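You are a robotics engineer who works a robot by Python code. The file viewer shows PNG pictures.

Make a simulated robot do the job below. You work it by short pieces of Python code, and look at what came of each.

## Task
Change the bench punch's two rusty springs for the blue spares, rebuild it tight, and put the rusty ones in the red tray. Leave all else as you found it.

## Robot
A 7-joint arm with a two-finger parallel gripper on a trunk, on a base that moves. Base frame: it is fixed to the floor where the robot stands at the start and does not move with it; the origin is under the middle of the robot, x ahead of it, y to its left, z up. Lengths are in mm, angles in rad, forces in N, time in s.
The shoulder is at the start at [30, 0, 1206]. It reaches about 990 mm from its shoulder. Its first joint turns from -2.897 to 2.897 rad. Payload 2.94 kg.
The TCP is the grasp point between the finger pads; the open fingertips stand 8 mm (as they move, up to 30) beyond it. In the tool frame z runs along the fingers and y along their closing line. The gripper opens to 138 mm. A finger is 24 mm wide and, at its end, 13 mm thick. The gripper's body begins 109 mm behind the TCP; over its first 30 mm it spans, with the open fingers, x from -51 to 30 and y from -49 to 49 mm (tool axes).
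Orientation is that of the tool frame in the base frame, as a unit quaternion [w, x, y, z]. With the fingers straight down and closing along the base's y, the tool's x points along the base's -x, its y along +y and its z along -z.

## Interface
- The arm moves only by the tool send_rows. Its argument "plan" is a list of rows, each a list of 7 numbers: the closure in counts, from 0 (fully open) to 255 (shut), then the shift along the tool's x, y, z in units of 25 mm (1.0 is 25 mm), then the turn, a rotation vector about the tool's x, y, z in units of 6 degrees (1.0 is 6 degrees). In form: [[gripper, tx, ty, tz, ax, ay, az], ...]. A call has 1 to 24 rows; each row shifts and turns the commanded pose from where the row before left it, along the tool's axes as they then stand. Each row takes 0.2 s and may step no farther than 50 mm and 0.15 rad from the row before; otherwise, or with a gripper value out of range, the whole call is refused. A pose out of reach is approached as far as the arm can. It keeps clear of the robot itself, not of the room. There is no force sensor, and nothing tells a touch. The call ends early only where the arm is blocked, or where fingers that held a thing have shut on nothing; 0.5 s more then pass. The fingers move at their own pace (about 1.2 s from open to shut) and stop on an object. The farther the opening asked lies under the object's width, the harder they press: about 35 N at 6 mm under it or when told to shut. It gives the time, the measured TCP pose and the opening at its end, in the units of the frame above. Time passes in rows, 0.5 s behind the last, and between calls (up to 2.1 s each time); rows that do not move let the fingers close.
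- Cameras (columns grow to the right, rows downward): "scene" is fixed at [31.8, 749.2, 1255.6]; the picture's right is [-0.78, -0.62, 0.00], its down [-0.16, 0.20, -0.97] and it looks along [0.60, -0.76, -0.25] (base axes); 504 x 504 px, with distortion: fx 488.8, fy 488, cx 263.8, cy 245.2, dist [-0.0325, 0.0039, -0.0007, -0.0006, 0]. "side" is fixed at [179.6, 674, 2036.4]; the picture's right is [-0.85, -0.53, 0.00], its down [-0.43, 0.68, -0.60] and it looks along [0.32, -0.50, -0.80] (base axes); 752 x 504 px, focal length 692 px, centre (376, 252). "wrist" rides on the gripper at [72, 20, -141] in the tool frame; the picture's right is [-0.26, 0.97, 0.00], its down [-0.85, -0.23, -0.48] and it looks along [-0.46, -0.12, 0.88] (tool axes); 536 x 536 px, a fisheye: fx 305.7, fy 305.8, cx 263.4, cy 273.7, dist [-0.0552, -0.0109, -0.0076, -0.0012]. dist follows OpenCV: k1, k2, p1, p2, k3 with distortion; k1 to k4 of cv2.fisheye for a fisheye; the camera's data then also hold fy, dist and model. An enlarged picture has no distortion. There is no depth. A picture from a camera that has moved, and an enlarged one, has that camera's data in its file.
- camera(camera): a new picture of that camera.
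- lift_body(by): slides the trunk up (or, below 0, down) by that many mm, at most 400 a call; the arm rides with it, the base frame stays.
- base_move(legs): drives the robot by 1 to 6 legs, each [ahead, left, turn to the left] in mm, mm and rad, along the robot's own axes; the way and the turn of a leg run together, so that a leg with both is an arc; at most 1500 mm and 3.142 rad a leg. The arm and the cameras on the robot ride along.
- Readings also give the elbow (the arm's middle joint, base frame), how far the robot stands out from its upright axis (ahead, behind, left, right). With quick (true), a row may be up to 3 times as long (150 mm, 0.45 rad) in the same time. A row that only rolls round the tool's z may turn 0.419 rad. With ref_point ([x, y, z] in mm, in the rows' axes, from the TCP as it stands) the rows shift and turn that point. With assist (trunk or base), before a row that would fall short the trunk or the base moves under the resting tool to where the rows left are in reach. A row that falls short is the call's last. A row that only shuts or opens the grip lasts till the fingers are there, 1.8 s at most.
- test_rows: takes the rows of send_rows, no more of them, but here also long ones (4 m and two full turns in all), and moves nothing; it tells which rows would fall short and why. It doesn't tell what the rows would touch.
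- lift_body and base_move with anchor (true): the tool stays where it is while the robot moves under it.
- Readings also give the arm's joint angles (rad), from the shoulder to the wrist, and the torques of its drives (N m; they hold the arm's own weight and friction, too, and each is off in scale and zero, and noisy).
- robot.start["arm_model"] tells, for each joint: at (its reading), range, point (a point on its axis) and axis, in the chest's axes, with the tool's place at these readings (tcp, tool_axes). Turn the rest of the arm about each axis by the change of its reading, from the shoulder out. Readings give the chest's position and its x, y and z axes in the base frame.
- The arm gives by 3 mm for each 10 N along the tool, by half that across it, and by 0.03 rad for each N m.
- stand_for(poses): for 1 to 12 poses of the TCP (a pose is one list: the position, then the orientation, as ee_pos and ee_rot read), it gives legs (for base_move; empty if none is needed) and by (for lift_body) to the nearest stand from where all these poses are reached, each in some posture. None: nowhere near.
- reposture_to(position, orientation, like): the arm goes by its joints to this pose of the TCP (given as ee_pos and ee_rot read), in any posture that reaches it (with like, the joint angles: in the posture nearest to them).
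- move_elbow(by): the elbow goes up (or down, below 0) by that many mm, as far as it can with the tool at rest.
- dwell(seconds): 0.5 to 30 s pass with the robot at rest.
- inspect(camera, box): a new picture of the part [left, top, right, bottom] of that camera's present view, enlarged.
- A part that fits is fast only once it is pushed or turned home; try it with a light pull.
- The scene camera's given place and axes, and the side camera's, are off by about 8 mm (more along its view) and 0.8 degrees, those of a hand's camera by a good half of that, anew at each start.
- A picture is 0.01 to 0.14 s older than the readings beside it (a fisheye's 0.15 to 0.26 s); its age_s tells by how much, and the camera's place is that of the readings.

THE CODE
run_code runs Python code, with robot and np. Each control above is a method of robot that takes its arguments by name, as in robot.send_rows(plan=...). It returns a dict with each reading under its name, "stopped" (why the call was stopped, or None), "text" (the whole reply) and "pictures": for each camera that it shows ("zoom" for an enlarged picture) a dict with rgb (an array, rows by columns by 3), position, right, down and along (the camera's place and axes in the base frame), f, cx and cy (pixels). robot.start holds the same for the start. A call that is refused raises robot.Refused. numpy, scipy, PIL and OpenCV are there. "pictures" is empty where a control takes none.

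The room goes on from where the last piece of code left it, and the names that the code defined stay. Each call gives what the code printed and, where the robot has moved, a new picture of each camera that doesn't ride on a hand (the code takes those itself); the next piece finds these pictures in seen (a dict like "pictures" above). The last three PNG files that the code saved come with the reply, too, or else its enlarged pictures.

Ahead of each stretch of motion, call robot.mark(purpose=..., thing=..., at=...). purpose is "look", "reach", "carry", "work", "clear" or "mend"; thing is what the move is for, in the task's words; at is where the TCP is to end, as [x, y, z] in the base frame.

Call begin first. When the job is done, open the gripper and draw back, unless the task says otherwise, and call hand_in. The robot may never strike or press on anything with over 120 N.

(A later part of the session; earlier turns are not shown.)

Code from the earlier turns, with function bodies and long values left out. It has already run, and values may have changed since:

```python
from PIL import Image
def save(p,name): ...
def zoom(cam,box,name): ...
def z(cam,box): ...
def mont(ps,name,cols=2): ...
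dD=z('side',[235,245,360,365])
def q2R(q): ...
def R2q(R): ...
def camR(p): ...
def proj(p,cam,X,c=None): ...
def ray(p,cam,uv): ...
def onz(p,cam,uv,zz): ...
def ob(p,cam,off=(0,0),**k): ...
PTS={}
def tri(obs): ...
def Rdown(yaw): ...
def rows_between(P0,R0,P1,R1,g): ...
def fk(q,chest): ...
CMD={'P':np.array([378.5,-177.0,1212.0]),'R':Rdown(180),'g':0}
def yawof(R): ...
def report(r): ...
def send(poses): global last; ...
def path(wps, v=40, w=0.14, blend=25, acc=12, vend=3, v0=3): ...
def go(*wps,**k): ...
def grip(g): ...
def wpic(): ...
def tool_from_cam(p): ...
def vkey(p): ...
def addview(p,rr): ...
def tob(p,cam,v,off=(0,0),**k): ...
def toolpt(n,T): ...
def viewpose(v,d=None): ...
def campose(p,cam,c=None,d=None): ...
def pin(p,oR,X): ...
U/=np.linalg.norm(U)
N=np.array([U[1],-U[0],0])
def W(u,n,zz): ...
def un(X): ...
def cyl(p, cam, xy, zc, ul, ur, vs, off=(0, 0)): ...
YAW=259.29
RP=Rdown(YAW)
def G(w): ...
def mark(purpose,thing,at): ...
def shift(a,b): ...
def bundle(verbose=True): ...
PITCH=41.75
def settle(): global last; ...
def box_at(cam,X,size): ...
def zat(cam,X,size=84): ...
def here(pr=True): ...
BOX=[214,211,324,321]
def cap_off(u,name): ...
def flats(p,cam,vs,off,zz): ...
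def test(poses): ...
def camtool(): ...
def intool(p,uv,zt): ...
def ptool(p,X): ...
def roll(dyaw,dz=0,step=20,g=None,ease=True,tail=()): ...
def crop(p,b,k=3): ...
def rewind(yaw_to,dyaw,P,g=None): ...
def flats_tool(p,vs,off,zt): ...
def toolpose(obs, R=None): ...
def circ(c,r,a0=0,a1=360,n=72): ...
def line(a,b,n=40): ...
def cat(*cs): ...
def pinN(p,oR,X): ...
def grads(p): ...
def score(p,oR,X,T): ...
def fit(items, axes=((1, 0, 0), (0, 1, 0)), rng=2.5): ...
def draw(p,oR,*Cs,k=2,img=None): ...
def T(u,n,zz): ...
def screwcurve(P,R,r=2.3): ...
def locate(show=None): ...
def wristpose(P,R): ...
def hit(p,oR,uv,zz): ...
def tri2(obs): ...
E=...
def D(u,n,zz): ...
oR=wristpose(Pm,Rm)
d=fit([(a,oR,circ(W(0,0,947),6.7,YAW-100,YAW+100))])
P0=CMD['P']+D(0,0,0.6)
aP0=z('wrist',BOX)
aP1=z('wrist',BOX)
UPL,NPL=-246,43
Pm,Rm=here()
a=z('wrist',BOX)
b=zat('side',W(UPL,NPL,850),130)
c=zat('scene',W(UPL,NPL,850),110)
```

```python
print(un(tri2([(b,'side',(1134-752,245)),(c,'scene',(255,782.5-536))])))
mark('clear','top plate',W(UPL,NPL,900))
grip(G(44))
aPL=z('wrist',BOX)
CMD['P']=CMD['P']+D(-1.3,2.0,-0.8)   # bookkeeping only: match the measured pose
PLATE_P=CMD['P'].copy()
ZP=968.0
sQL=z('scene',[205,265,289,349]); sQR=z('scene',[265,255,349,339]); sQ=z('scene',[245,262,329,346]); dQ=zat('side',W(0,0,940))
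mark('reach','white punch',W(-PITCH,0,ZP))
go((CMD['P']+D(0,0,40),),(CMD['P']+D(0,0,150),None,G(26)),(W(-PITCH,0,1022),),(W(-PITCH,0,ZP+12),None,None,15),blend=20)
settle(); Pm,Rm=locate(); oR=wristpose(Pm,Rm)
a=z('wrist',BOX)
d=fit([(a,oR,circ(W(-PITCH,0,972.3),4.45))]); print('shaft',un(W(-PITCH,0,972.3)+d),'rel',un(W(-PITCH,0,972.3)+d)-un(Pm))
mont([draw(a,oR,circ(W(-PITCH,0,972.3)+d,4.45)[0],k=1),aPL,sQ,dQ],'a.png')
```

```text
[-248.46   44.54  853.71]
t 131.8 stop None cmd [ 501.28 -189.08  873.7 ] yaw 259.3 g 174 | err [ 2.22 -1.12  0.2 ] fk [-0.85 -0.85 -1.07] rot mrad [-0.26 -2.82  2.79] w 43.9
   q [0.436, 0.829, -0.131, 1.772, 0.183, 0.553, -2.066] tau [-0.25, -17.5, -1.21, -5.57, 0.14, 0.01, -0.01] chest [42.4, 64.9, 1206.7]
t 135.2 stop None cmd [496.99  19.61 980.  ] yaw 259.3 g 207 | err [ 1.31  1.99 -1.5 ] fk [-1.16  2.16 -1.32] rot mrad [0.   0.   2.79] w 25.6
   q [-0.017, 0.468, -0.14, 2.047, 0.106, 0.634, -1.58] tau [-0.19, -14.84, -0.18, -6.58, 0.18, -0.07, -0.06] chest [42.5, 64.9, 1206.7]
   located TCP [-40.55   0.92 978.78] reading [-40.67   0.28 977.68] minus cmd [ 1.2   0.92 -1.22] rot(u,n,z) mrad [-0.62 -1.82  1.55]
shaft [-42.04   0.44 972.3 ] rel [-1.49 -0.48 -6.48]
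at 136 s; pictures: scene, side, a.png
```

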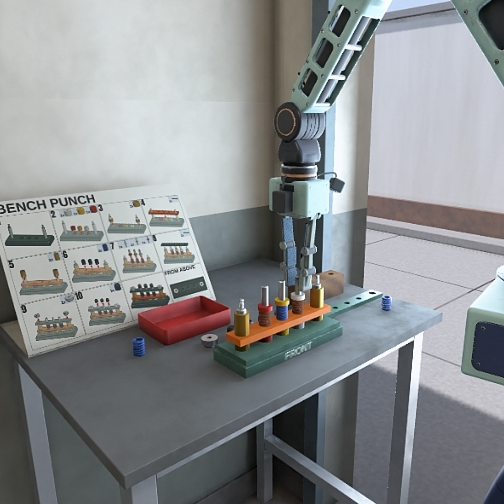

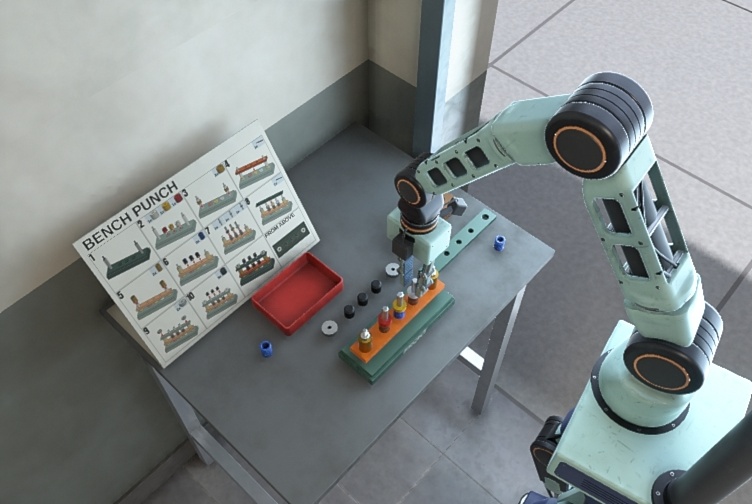

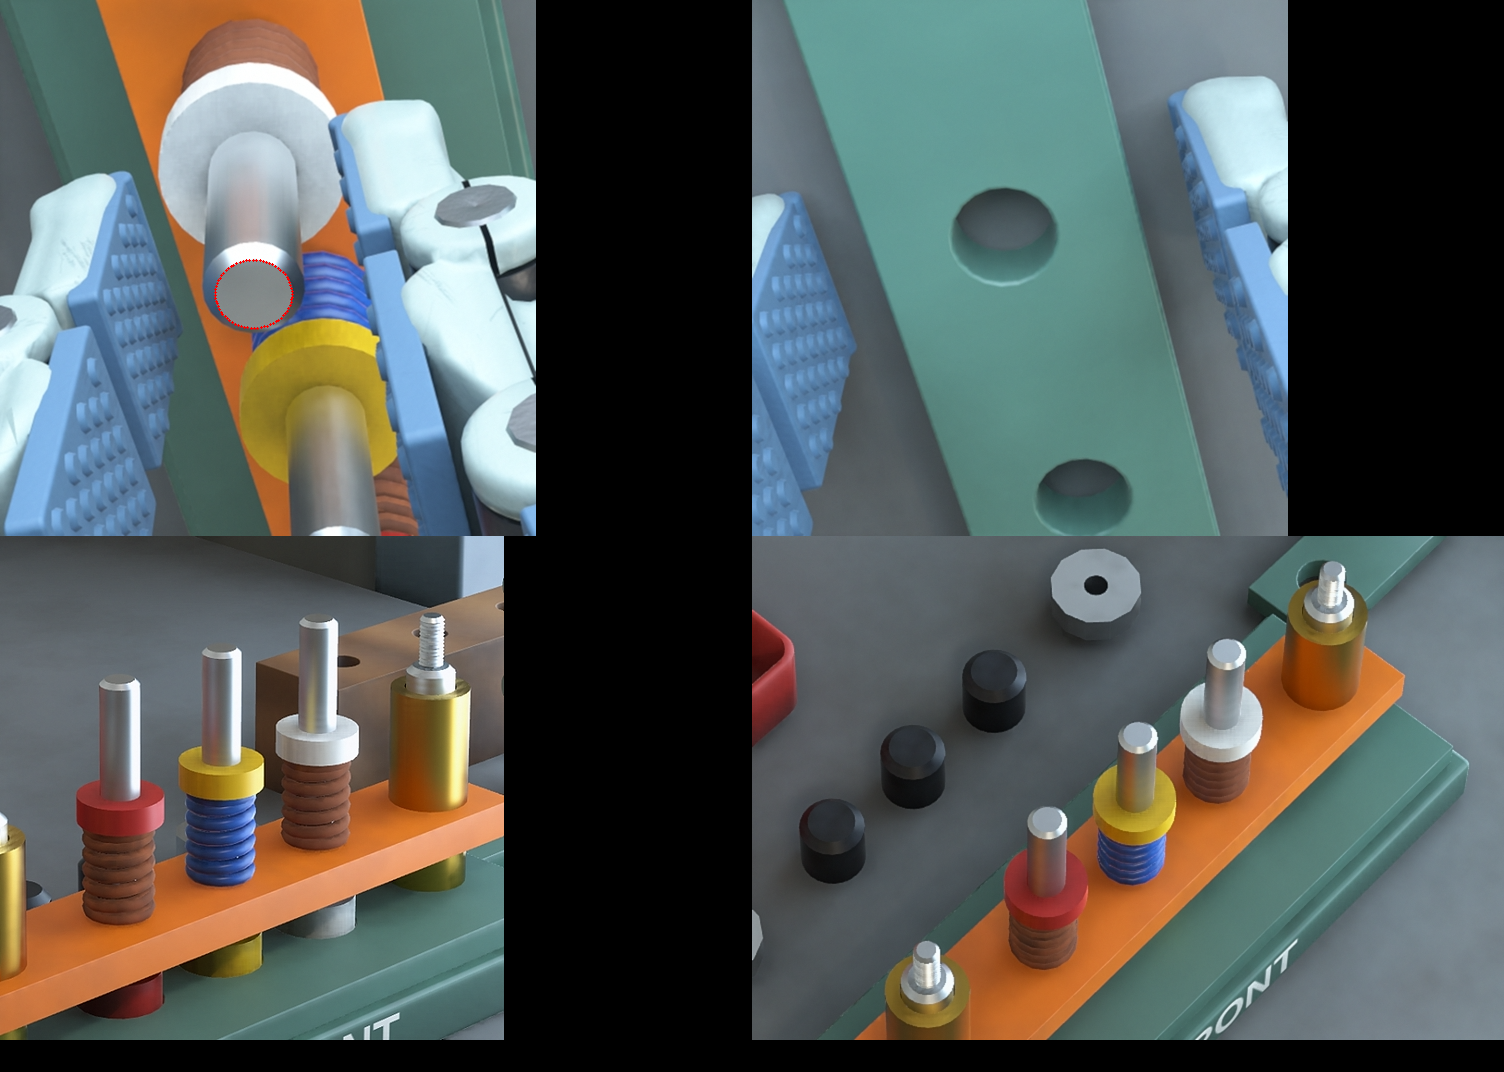

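```python
for n,s_,d_ in(('white',(319,618),(1226,652)),('yellow',(222,648.5),(1137.5,736)),('red',(120,679),(1047,820.5)),('studR',(432,616),(1333,569.5))):
    print(n,un(tri2([(sQ,'scene',(s_[0],s_[1]-536)),(dQ,'side',(d_[0]-752,d_[1]-536))])))
print('collar',cyl(sQ,'scene',W(-PITCH,0,0),932,276,358,[742,767],(0,536)),'spring',cyl(sQ,'scene',W(-PITCH,0,0),915,282,351,[850],(0,536)),'shaft',cyl(sQ,'scene',W(PITCH,0,0),950,100,140,[800],(0,536)))
P0=CMD['P']+D(-1.2,-0.45,-11.3)
go((P0,None,G(21),6))
settle(); Pm,Rm=locate(); oR=wristpose(Pm,Rm)
a=z('wrist',BOX)
d=fit([(a,oR,circ(W(-PITCH,0,972.3),4.45))]); rel=un(W(-PITCH,0,972.3)+d)-un(Pm); print('rel',rel)
assert abs(rel[1])<1.0 and abs(rel[0])<2.5
mark('carry','white punch',W(-189.6,129.5,931))
grip(255)
settle(); PmG,RmG=locate(); aG=z('wrist',BOX)
go((P0+D(0,0,20),None,None,6),(P0+D(0,0,72),None,None,10))
settle(); Pm,Rm=locate()
a=z('wrist',BOX); c=z('scene',[256,232,340,316]); c2=z('scene',[245,262,329,346]); b=zat('side',W(-PITCH,0,950))
mont([aG,a,c,c2],'a.png'); save(b,'b.png')
```

```text
white [-41.67  -0.29 972.64]
yellow [  0.19  -0.41 972.29]
red [ 41.58  -0.41 972.39]
studR [-94.77  -0.04 961.54]
collar (np.float64(25.7), [np.float64(936.5), np.float64(928.3)]) spring (np.float64(21.7), [np.float64(899.8)]) shaft (np.float64(11.8), [np.float64(937.0)])
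t 136.6 stop None cmd [496.33  18.51 968.7 ] yaw 259.3 g 217 | err [-0.33  2.09 -1.1 ] fk [-2.36  1.29 -0.25] rot mrad [0.   0.   2.79] w 20.8
   q [-0.007, 0.487, -0.134, 2.056, 0.11, 0.606, -1.588] tau [0.22, -13.85, -0.1, -6.28, 0.25, -0.08, -0.03] chest [42.5, 64.8, 1206.7]
   located TCP [-42.97  -0.07 968.42] reading [-43.55  -0.72 968.22] minus cmd [-0.02  0.38 -0.28] rot(u,n,z) mrad [-1.57 -0.12  2.99]
rel [1.21 0.72 3.88]
t 137.9 stop None cmd [496.33  18.51 968.7 ] yaw 259.3 g 255 | err [-0.23  2.19 -1.  ] fk [-2.46  1.39 -0.25] rot mrad [-0.26 -2.82  2.79] w 11.9
   q [-0.007, 0.487, -0.134, 2.056, 0.11, 0.606, -1.588] tau [-0.26, -14.06, -0.57, -6.58, 0.15, 0.02, -0.02] chest [42.4, 64.9, 1206.7]
   located TCP [-42.91  -0.04 968.37] reading [-43.53  -0.63 968.22] minus cmd [ 0.04  0.41 -0.33] rot(u,n,z) mrad [-1.49 -0.07  2.91]
t 140.7 stop None cmd [ 496.33   18.51 1040.7 ] yaw 259.3 g 255 | err [ 0.47  2.09 -1.1 ] fk [-1.85  1.22  0.6 ] rot mrad [-0.26 -2.82  2.79] w 11.9
   q [-0.021, 0.34, -0.148, 2.014, 0.068, 0.791, -1.553] tau [-0.22, -12.59, -0.45, -7.69, 0.23, -0.01, 0.04] chest [42.4, 64.9, 1206.7]
   located TCP [ -42.9    -0.09 1041.03] reading [ -42.39    0.43 1040.78] minus cmd [0.05 0.36 0.33] rot(u,n,z) mrad [-1.17 -2.01  2.22]
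at 141 s; pictures: scene, side, a.png, b.png
```

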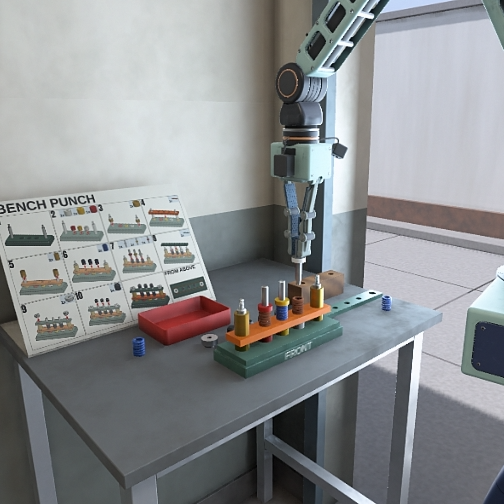

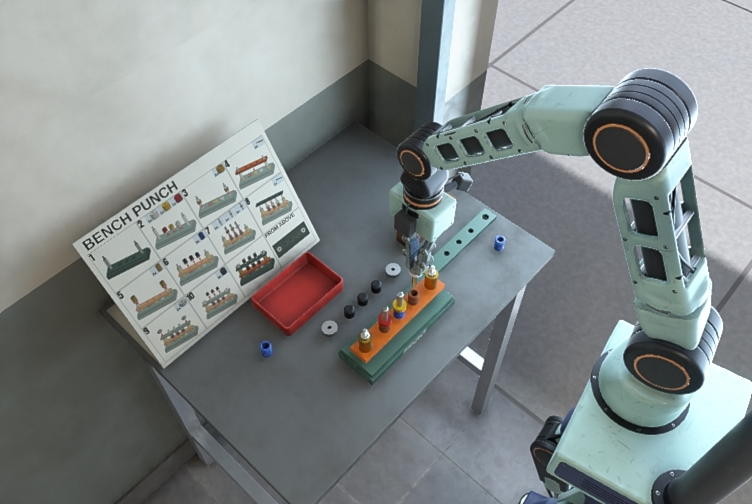

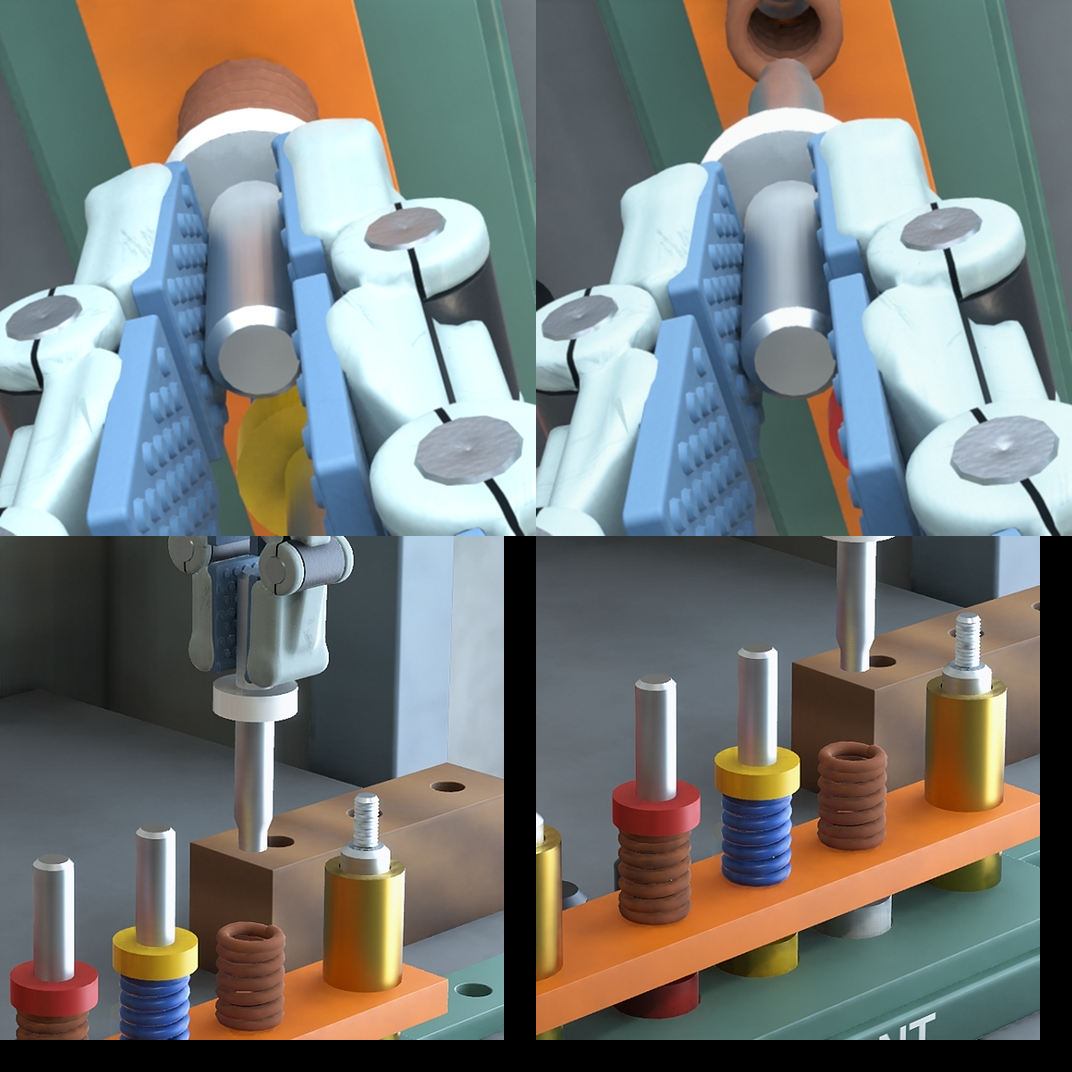

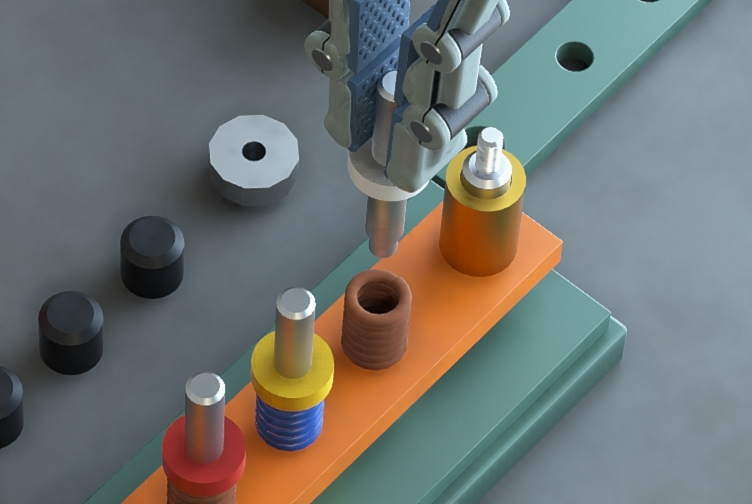

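```python
print('tip',cyl(c,'scene',W(-PITCH,0,0),958,239,268,[853],(0,536)),'shaft',cyl(c,'scene',W(-PITCH,0,0),980,235,273,[820],(0,536)),'collar',cyl(c,'scene',W(-PITCH,0,0),1005,213,298,[700,724],(0,536)))
tip=tri2([(c,'scene',(253.5,848.5-536)),(b,'side',(384,245.5))]); print(un(tip),'tool',Rm.T@(tip-Pm))
print('rusty top',un(tri2([(c,'scene',(251.5,933-536)),(b,'side',(377.5,296))])))
H1=un(PTS['h1']); print(H1)
ZB=931.4
go((CMD['P']+D(0,0,14),),(W(H1[0]-1.2,H1[1],1050),),(W(H1[0]-1.2,H1[1],ZB+50),None,None,20),blend=25)
settle(); Pm,Rm=locate(); oR=wristpose(Pm,Rm)
a=z('wrist',[214,180,324,290]); c=zat('scene',PTS['h1']+[0,0,20]); b=zat('side',PTS['h1']+[0,0,20])
mont([a,b,c],'a.png')
```

```text
tip (np.float64(9.0), [np.float64(956.1)]) shaft (np.float64(11.7), [np.float64(967.3)]) collar (np.float64(26.1), [np.float64(1007.9), np.float64(1000.4)])
[-42.74  -0.11 955.82] tool [-0.33  0.12 85.21]
rusty top [-41.75  -0.33 928.1 ]
[-189.77  129.52  891.18]
t 144.1 stop None cmd [ 596.52 -151.08  981.4 ] yaw 259.3 g 255 | err [-1.32  1.78 -1.7 ] fk [-2.53  2.   -0.59] rot mrad [-0.26 -2.82  2.79] w 11.9
   q [0.279, 0.756, -0.164, 1.504, 0.145, 0.892, -1.874] tau [-0.9, -18.5, -0.71, -8.22, 0.18, -0.03, 0.01] chest [42.3, 64.9, 1207.0]
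   located TCP [-189.67  128.37  980.71] reading [-190.57  129.51  981.46] minus cmd [ 1.3  -1.15 -0.69] rot(u,n,z) mrad [-0.61 -0.79  0.17]
at 145 s; pictures: scene, side, a.png
```

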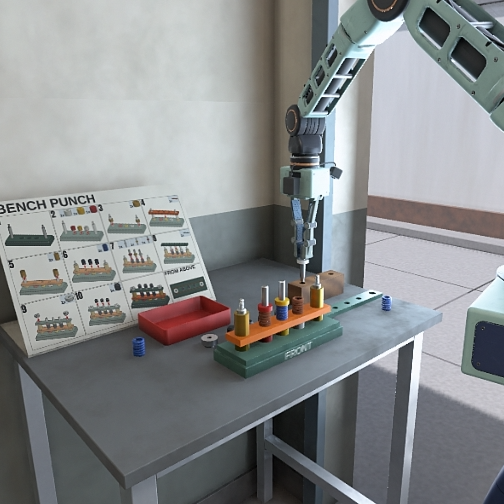

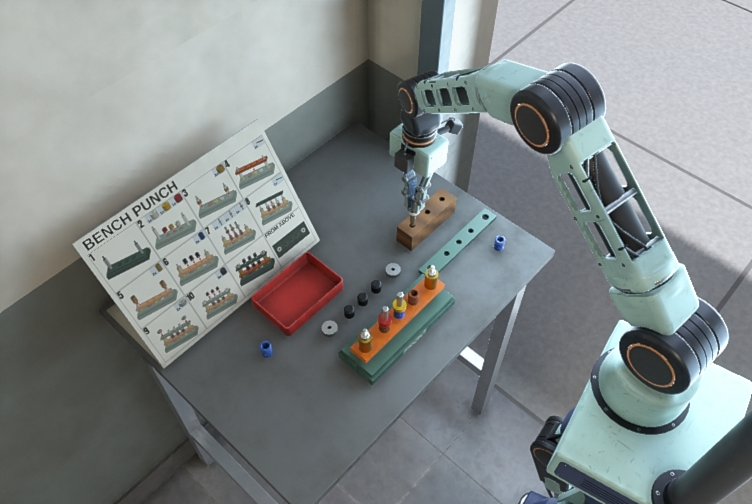

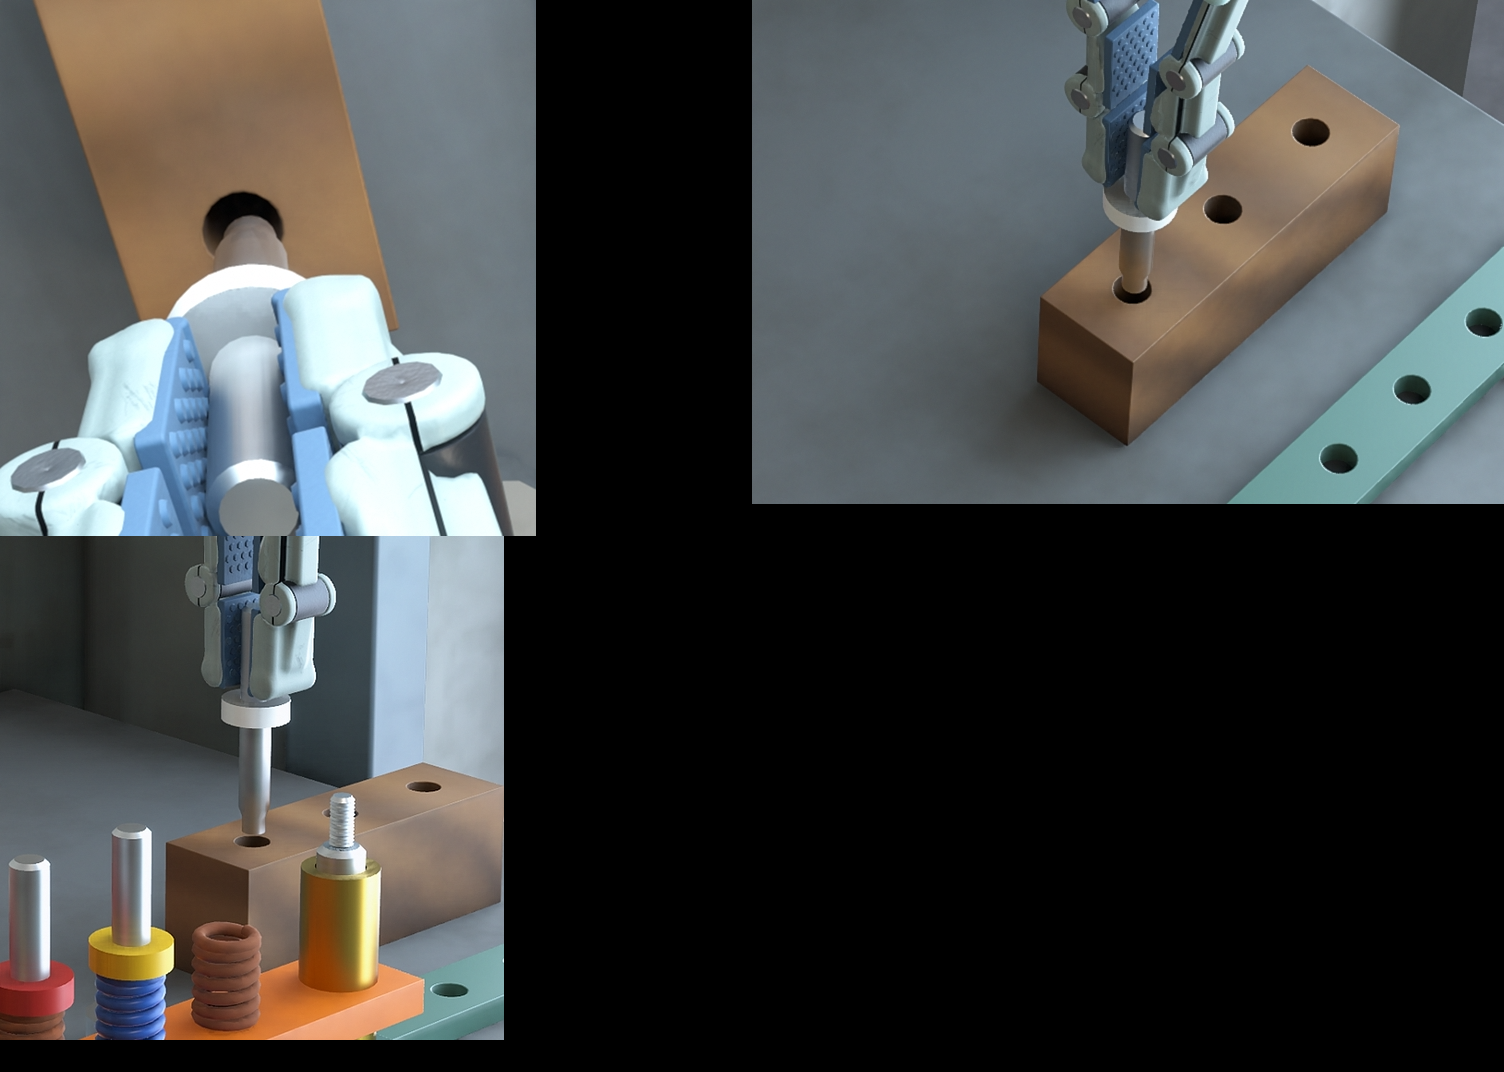

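```python
ch=circ(PTS['h1'],6.6,YAW-110,YAW+110); dh=fit([(a,oR,ch)]); hole=PTS['h1']+dh
tp0=Pm+Rm@np.array([-0.7,0,85.2]); ct=circ(tp0,4.45,YAW-80,YAW+60); dt=fit([(a,oR,ct)],rng=1.6); tp=tp0+dt
print('hole',un(hole),'tip',un(tp),'tip in tool',Rm.T@(tp-Pm),'rel',un(hole)-un(tp))
t2=tri2([(c,'scene',(253.5,832-536)),(b,'side',(1134.5-752,283))]); h2=tri2([(c,'scene',(251.5,841.5-536)),(b,'side',(1132-752,289))]); print(un(t2),un(h2))
top0=Pm+Rm@np.array([-1,0,-4.2]); ctop=circ(top0,4.45); aT=z('wrist',BOX); print('top in tool',Rm.T@(top0+fit([(aT,oR,ctop)])-Pm))
Image.fromarray(draw(a,oR,ch[0]+dh,ct[0]+dt,k=4)[600:1300,650:1350]).save('a.png')
```

```text
hole [-189.59  129.82  891.18] tip [-188.84  128.68  895.5 ] tip in tool [-0.89 -0.26 85.2 ] rel [-0.75  1.13 -4.32]
[-189.81  128.69  895.2 ] [-189.69  129.53  891.2 ]
top in tool [-1.21  0.22 -4.2 ]
at 145 s; pictures: a.png
```

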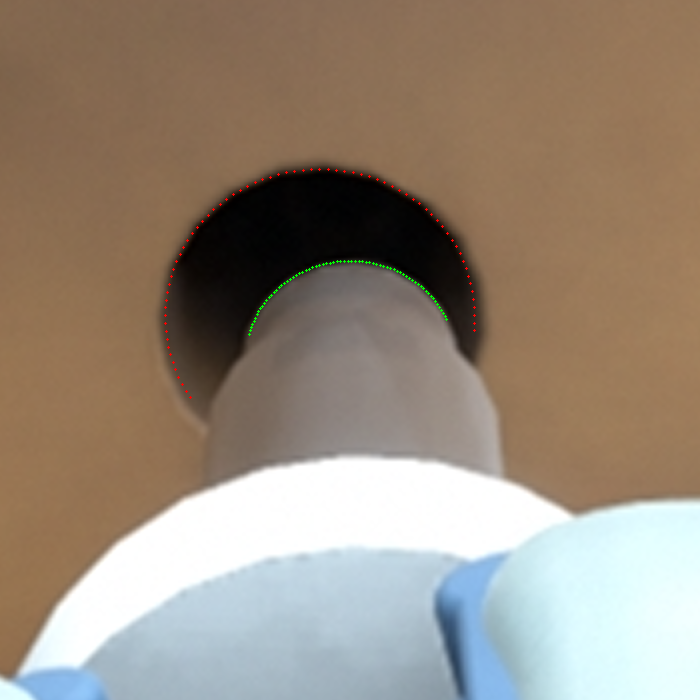

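```python
P0=CMD['P']+D(0.1,0.3,-3)
go((P0,None,None,4),(P0+D(0,0,-22),None,None,6))
settle(); Pm,Rm=locate()
assert abs(Pm[2]-CMD['P'][2])<2.5
c=zat('scene',PTS['h1']+[0,0,20]); save(c,'a.png')
```

```text
t 146.4 stop None cmd [ 596.83 -151.04  956.4 ] yaw 259.3 g 255 | err [-2.33  1.24 -1.6 ] fk [-3.01  1.62 -0.44] rot mrad [ 1.01 -4.35  1.51] w 11.9
   q [0.286, 0.794, -0.154, 1.515, 0.148, 0.84, -1.878] tau [-0.78, -18.91, -1.55, -6.44, 0.06, 0.53, 0.06] chest [42.5, 64.8, 1207.0]
   located TCP [-190.33  128.75  955.87] reading [-190.11  129.93  954.87] minus cmd [ 0.54 -1.06 -0.53] rot(u,n,z) mrad [-5.17 -3.24  1.14]
at 147 s; pictures: scene, side, a.png
```

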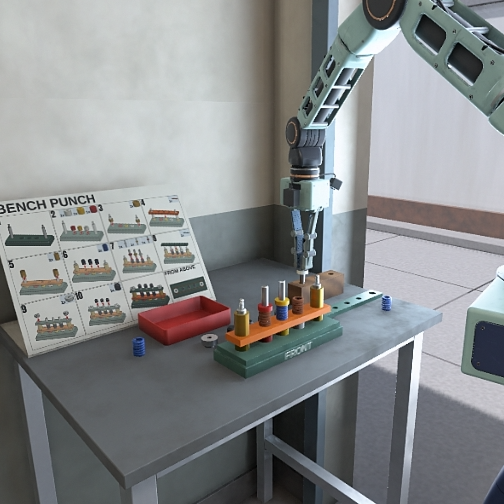

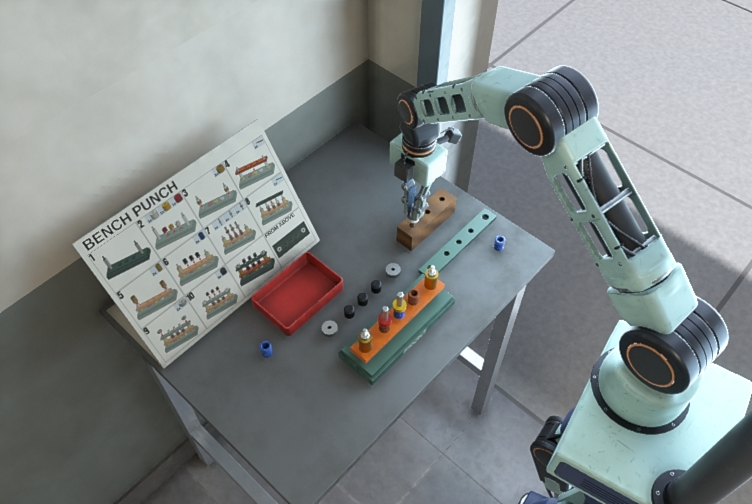

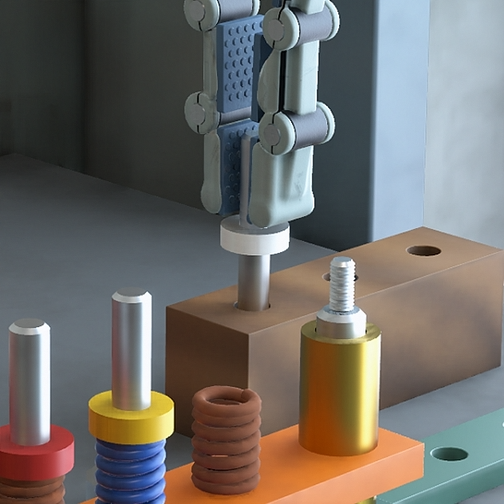

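```python
go((CMD['P']+D(0,0.7,-8),None,None,6),(CMD['P']+D(0,0.7,-24.6),None,None,5),vend=2)
settle(); report(last); Pm,Rm=locate()
c=zat('scene',PTS['h1']+[0,0,20]); save(c,'a.png')
```

```text
t 148.3 stop None cmd [ 597.52 -151.17  931.8 ] yaw 259.3 g 255 | err [-1.22  2.07 -1.8 ] fk [-3.58  2.47 -1.39] rot mrad [-1.8  -4.09  1.51] w 11.9
   q [0.29, 0.838, -0.145, 1.517, 0.15, 0.794, -1.878] tau [-1.28, -17.79, -0.82, -6.36, 0.22, 0.79, 0.01] chest [42.5, 64.7, 1207.0]
t 148.8 stop None cmd [ 597.52 -151.17  931.8 ] yaw 259.3 g 255 | err [-1.12  2.07 -1.8 ] fk [-2.83  1.82 -0.84] rot mrad [-1.8  -4.09  1.51] w 11.9
   q [0.29, 0.838, -0.145, 1.515, 0.148, 0.794, -1.876] tau [-0.62, -17.98, -0.51, -6.1, 0.32, 0.72, -0.06] chest [42.5, 64.7, 1207.0]
   located TCP [-189.69  129.08  931.31] reading [-190.59  129.96  931.61] minus cmd [ 1.18 -1.44 -0.49] rot(u,n,z) mrad [-4.66 -2.51  1.26]
at 149 s; pictures: scene, side, a.png
```

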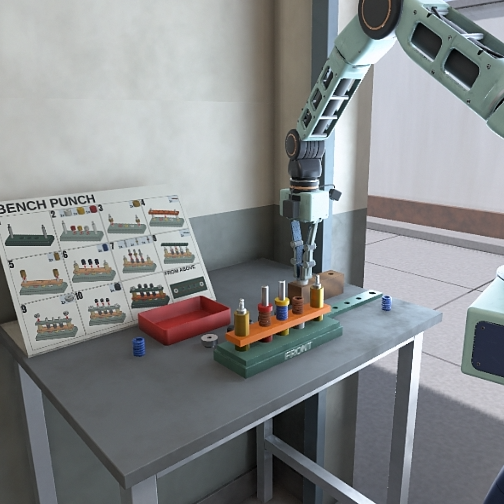

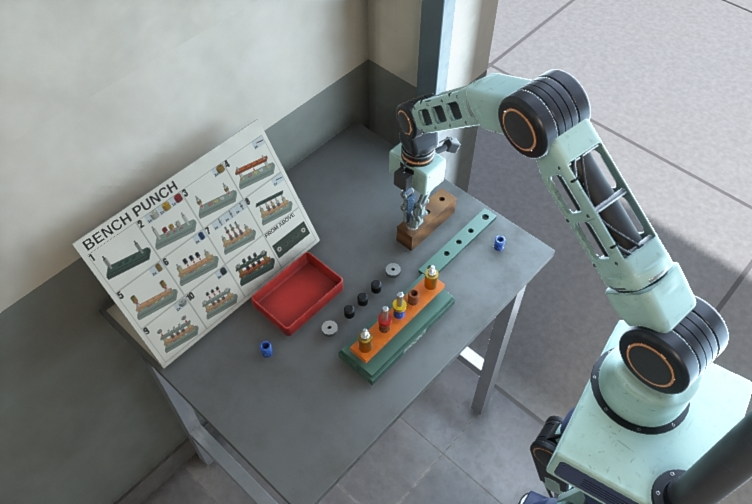

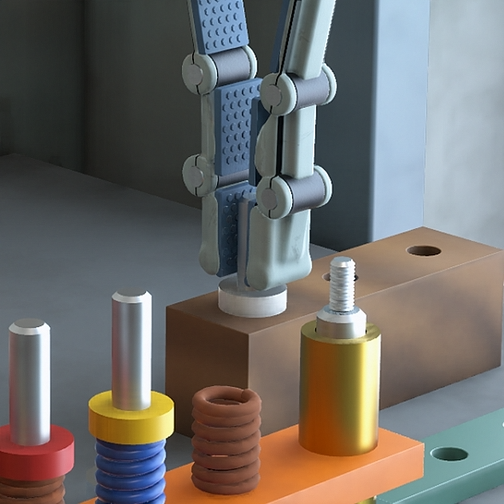

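```python
BLOCK_P=CMD['P'].copy()
mark('clear','white punch',CMD['P']+D(0,0,45))
grip(G(34))
settle(); PB,RB=locate(); aB=z('wrist',BOX)
ZS=932.0
mark('reach','right rusty spring',W(-PITCH,0,ZS))
go((CMD['P']+D(0,0,45),),(CMD['P']+D(0,0,85),),(W(-PITCH,-0.6,1015),),(W(-PITCH,-0.6,ZS),None,None,18),blend=22)
settle(); Pm,Rm=locate(); oR=wristpose(Pm,Rm)
a=z('wrist',BOX); c=z('scene',[245,262,329,346])
mont([aB,draw(a,oR,circ(W(-PITCH,-0.3,926),10.85)[0],circ(W(-PITCH,-0.3,926),6.6)[0],k=1),c],'a.png',3)
```

```text
t 150.2 stop None cmd [ 597.52 -151.17  931.8 ] yaw 259.3 g 193 | err [-1.22  2.07 -2.  ] fk [-2.38  2.63 -0.81] rot mrad [4.36 1.01 2.79] w 34.1
   q [0.295, 0.843, -0.141, 1.504, 0.152, 0.808, -1.88] tau [-0.35, -18.86, -1.0, -7.86, 0.17, 0.04, -0.03] chest [42.4, 64.8, 1207.0]
   located TCP [-190.1   129.09  931.13] reading [-190.59  128.62  930.93] minus cmd [ 0.77 -1.43 -0.67] rot(u,n,z) mrad [1.79 0.91 1.48]
t 154.0 stop None cmd [496.4   19.72 932.  ] yaw 259.3 g 193 | err [-0.6   1.18 -2.  ] fk [-1.41  1.71 -1.43] rot mrad [0.   0.   2.79] w 34.1
   q [-0.014, 0.576, -0.138, 2.058, 0.152, 0.517, -1.62] tau [0.0, -14.34, -0.64, -5.85, 0.2, -0.09, -0.07] chest [42.4, 64.9, 1206.7]
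   located TCP [-41.2   -0.09 930.06] reading [-41.16   0.11 930.51] minus cmd [ 0.55  0.51 -1.94] rot(u,n,z) mrad [-0.28  0.08  0.94]
at 155 s; pictures: scene, side, a.png
```

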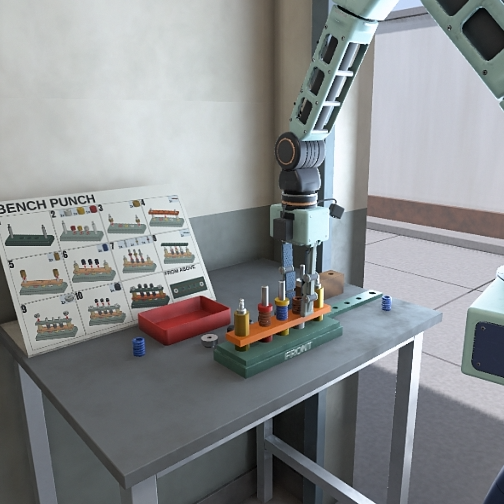

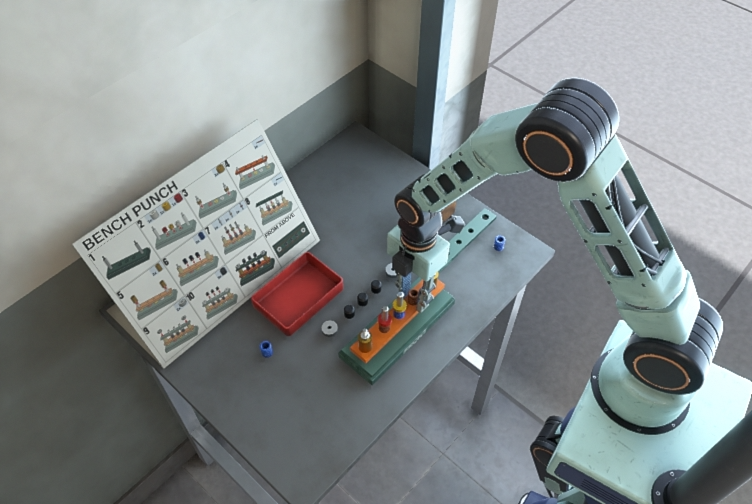

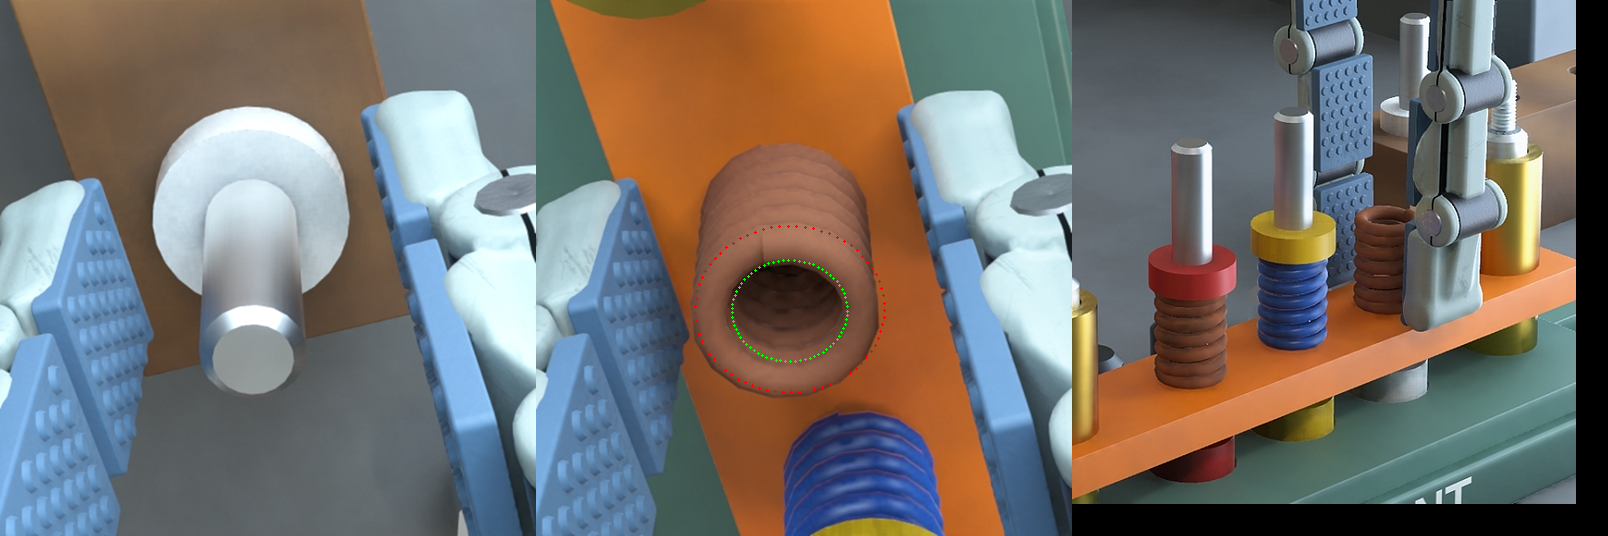

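```python
print('tray rim',[un(onz(dD,'side',(uv[0]-752,uv[1]),874)) for uv in [(1085,348),(935,217),(1168,30),(1318,145)]])
mark('carry','right rusty spring',W(55,202,876))
grip(G(10))
assert 18<last['gripper_width']<24
a0=z('wrist',BOX)
go((CMD['P']+D(0,0,15),None,None,10),(CMD['P']+D(0,0,92),),(W(55,203,1010),),(W(55,203,890),),(W(55,203,877.0),None,None,5),blend=30,vend=2)
settle(); report(last); Pm,Rm=locate()
a=z('wrist',BOX); c=zat('scene',W(55,202,865)); b=zat('side',W(55,202,865)); c2=z('scene',[245,262,329,346]); b2=zat('side',W(-PITCH,0,910))
mont([a,b,c,a0],'a.png'); mont([c2,b2],'b.png')
```

```text
tray rim [array([157.21, 149.6 , 874.  ]), array([156.48, 254.9 , 874.  ]), array([  3.95, 252.99, 874.  ]), array([  2.9 , 149.42, 874.  ])]
t 155.3 stop None cmd [496.4   19.72 932.  ] yaw 259.3 g 237 | err [-0.9   1.28 -2.1 ] fk [-1.54  1.63 -1.63] rot mrad [0.   0.   2.79] w 22.0
   q [-0.014, 0.576, -0.138, 2.059, 0.152, 0.515, -1.62] tau [-0.32, -14.44, -0.76, -5.99, 0.16, 0.03, 0.01] chest [42.3, 64.9, 1206.7]
t 159.2 stop None cmd [714.44  76.94 877.  ] yaw 259.3 g 237 | err [-0.74  1.86 -0.7 ] fk [-0.77  3.4  -0.57] rot mrad [0.   0.   2.79] w 22.0
   q [-0.077, 1.127, -0.106, 1.089, 0.12, 0.93, -1.426] tau [0.34, -21.67, -0.69, -8.08, 0.2, -0.07, -0.02] chest [43.3, 65.6, 1206.2]
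t 159.7 stop None cmd [714.44  76.94 877.  ] yaw 259.3 g 237 | err [-0.64  1.86 -0.8 ] fk [-1.31  3.3  -1.17] rot mrad [0.   0.   2.79] w 22.0
   q [-0.077, 1.127, -0.106, 1.091, 0.12, 0.929, -1.426] tau [-0.18, -22.24, -0.7, -8.13, 0.13, -0.09, 0.03] chest [43.4, 65.6, 1206.2]
   located TCP [ 55.41 202.59 876.37] reading [ 55.56 202.56 876.12] minus cmd [ 0.41 -0.41 -0.63] rot(u,n,z) mrad [-1.82 -1.6   0.46]
at 160 s; pictures: scene, side, a.png, b.png
```

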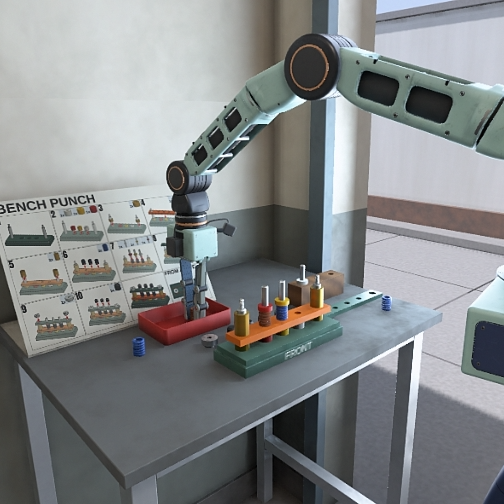

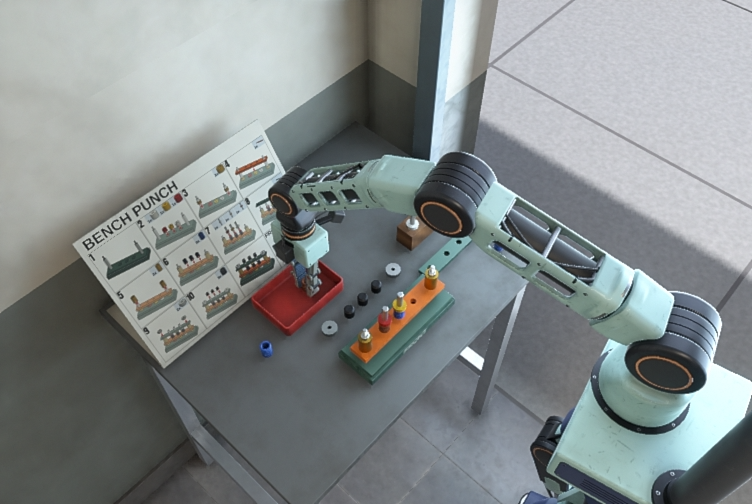

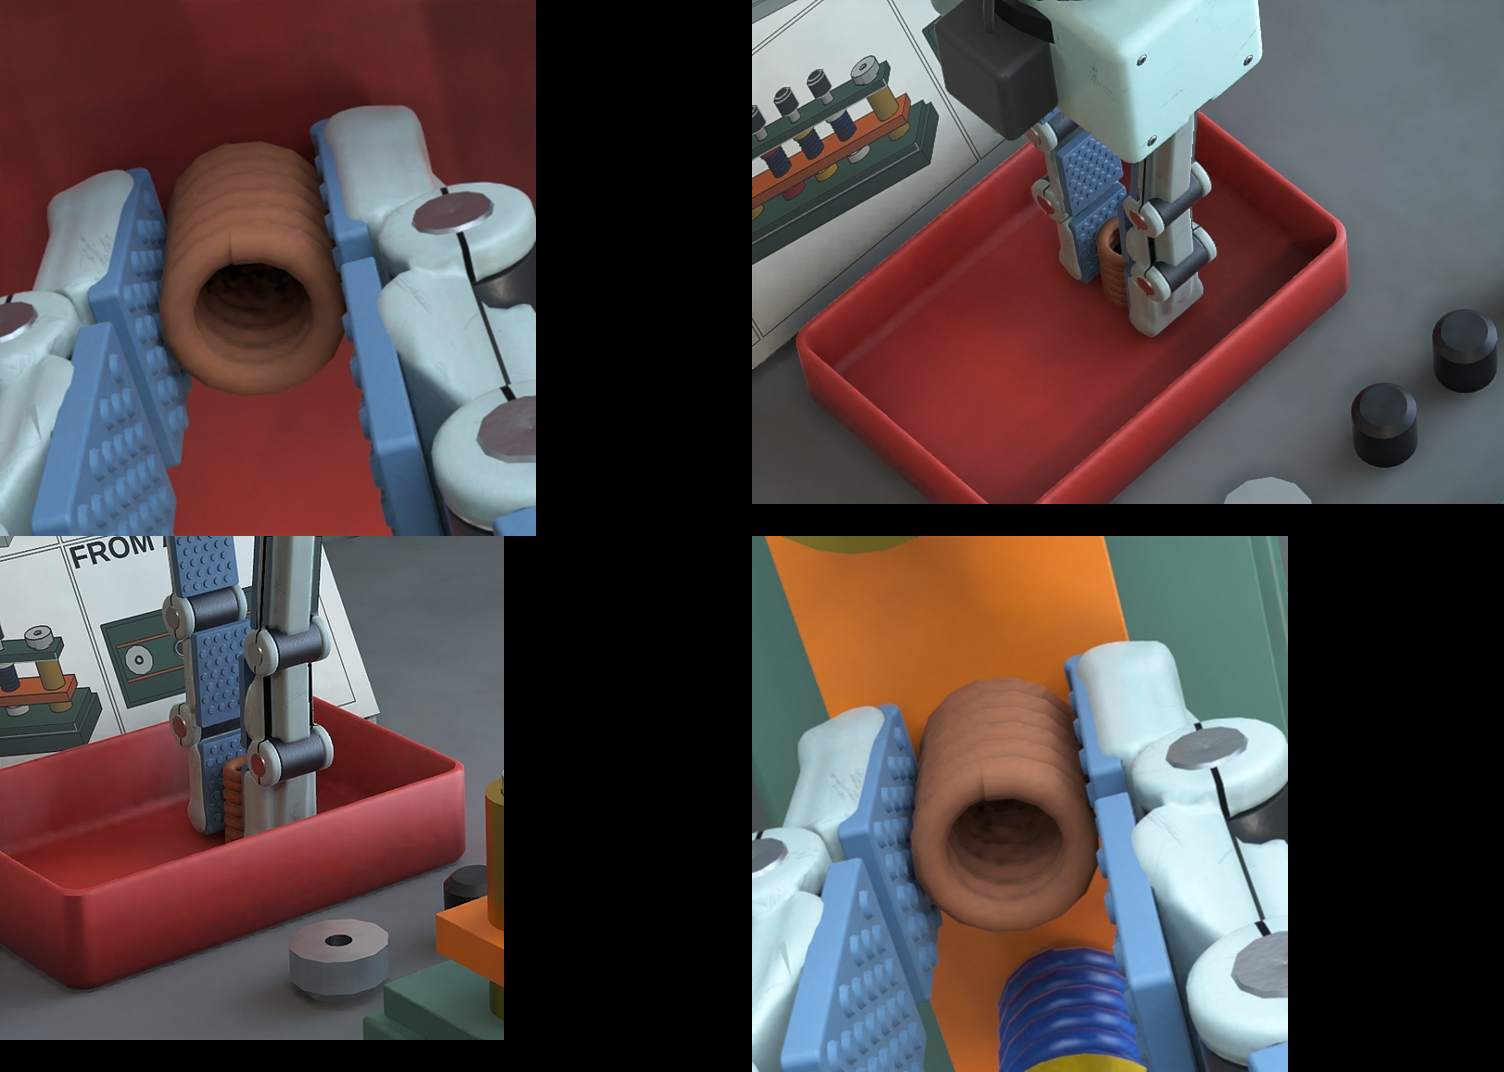

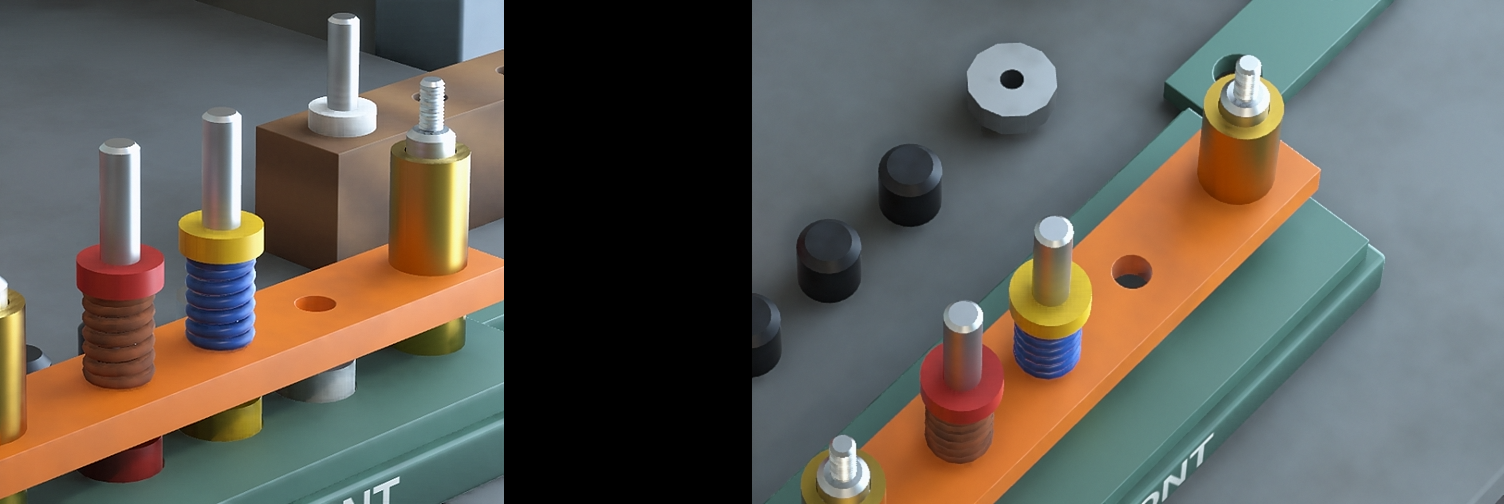

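```python
HW=tri2([(c2,'scene',(315,303.5)),(b2,'side',(1132-752,271.5))]); print('white hole',un(HW))
SR=un(PTS['spR']); print(SR)
mark('clear','right rusty spring',W(55,203,925))
grip(G(36))
a0=z('wrist',BOX)
mark('reach','right blue spare spring',W(SR[0],SR[1],874))
go((W(55,203,925),),(W(55,203,1015),),(W(SR[0]-0.5,SR[1],1015),),(W(SR[0]-0.5,SR[1],915),),(W(SR[0]-0.5,SR[1],875.2),None,None,15),blend=35)
settle(); Pm,Rm=locate(); oR=wristpose(Pm,Rm)
a=z('wrist',BOX); c=zat('scene',PTS['spR']); b=zat('side',W(55,202,865))
cs=cat(circ(W(SR[0],SR[1],869.6),10.7),circ(W(SR[0],SR[1],869.6),6.7)); d=fit([(a,oR,cs)]); print('rel',un(W(SR[0],SR[1],869.6)+d)-un(Pm))
mont([draw(a,oR,cs[0]+d,k=1),b,c,a0],'a.png')
```

```text
white hole [-42.13   0.13 898.77]
[-300.86  -24.19  870.57]
t 160.2 stop None cmd [714.44  76.94 877.  ] yaw 259.3 g 189 | err [-0.64  1.86 -0.8 ] fk [-1.41  3.3  -1.17] rot mrad [0.   0.   2.79] w 36.1
   q [-0.077, 1.127, -0.106, 1.091, 0.12, 0.929, -1.426] tau [-0.31, -21.98, -0.71, -8.14, 0.16, -0.01, -0.02] chest [43.3, 65.6, 1206.2]
t 165.0 stop None cmd [ 424.97 -230.99  875.2 ] yaw 259.3 g 189 | err [ 2.23  1.99 -2.4 ] fk [ 1.02  2.84 -1.19] rot mrad [0.   0.   2.79] w 36.1
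   q [0.586, 0.763, -0.134, 1.923, 0.208, 0.468, -2.253] tau [-0.1, -16.32, -1.03, -5.08, 0.22, -0.08, -0.05] chest [43.5, 65.5, 1206.4]
   located TCP [-299.01  -23.26  875.23] reading [-299.85  -22.33  875.03] minus cmd [2.36 0.94 0.03] rot(u,n,z) mrad [ 0.15 -0.95  1.6 ]
rel [-4.12  2.44 -5.63]
at 165 s; pictures: scene, side, a.png
```

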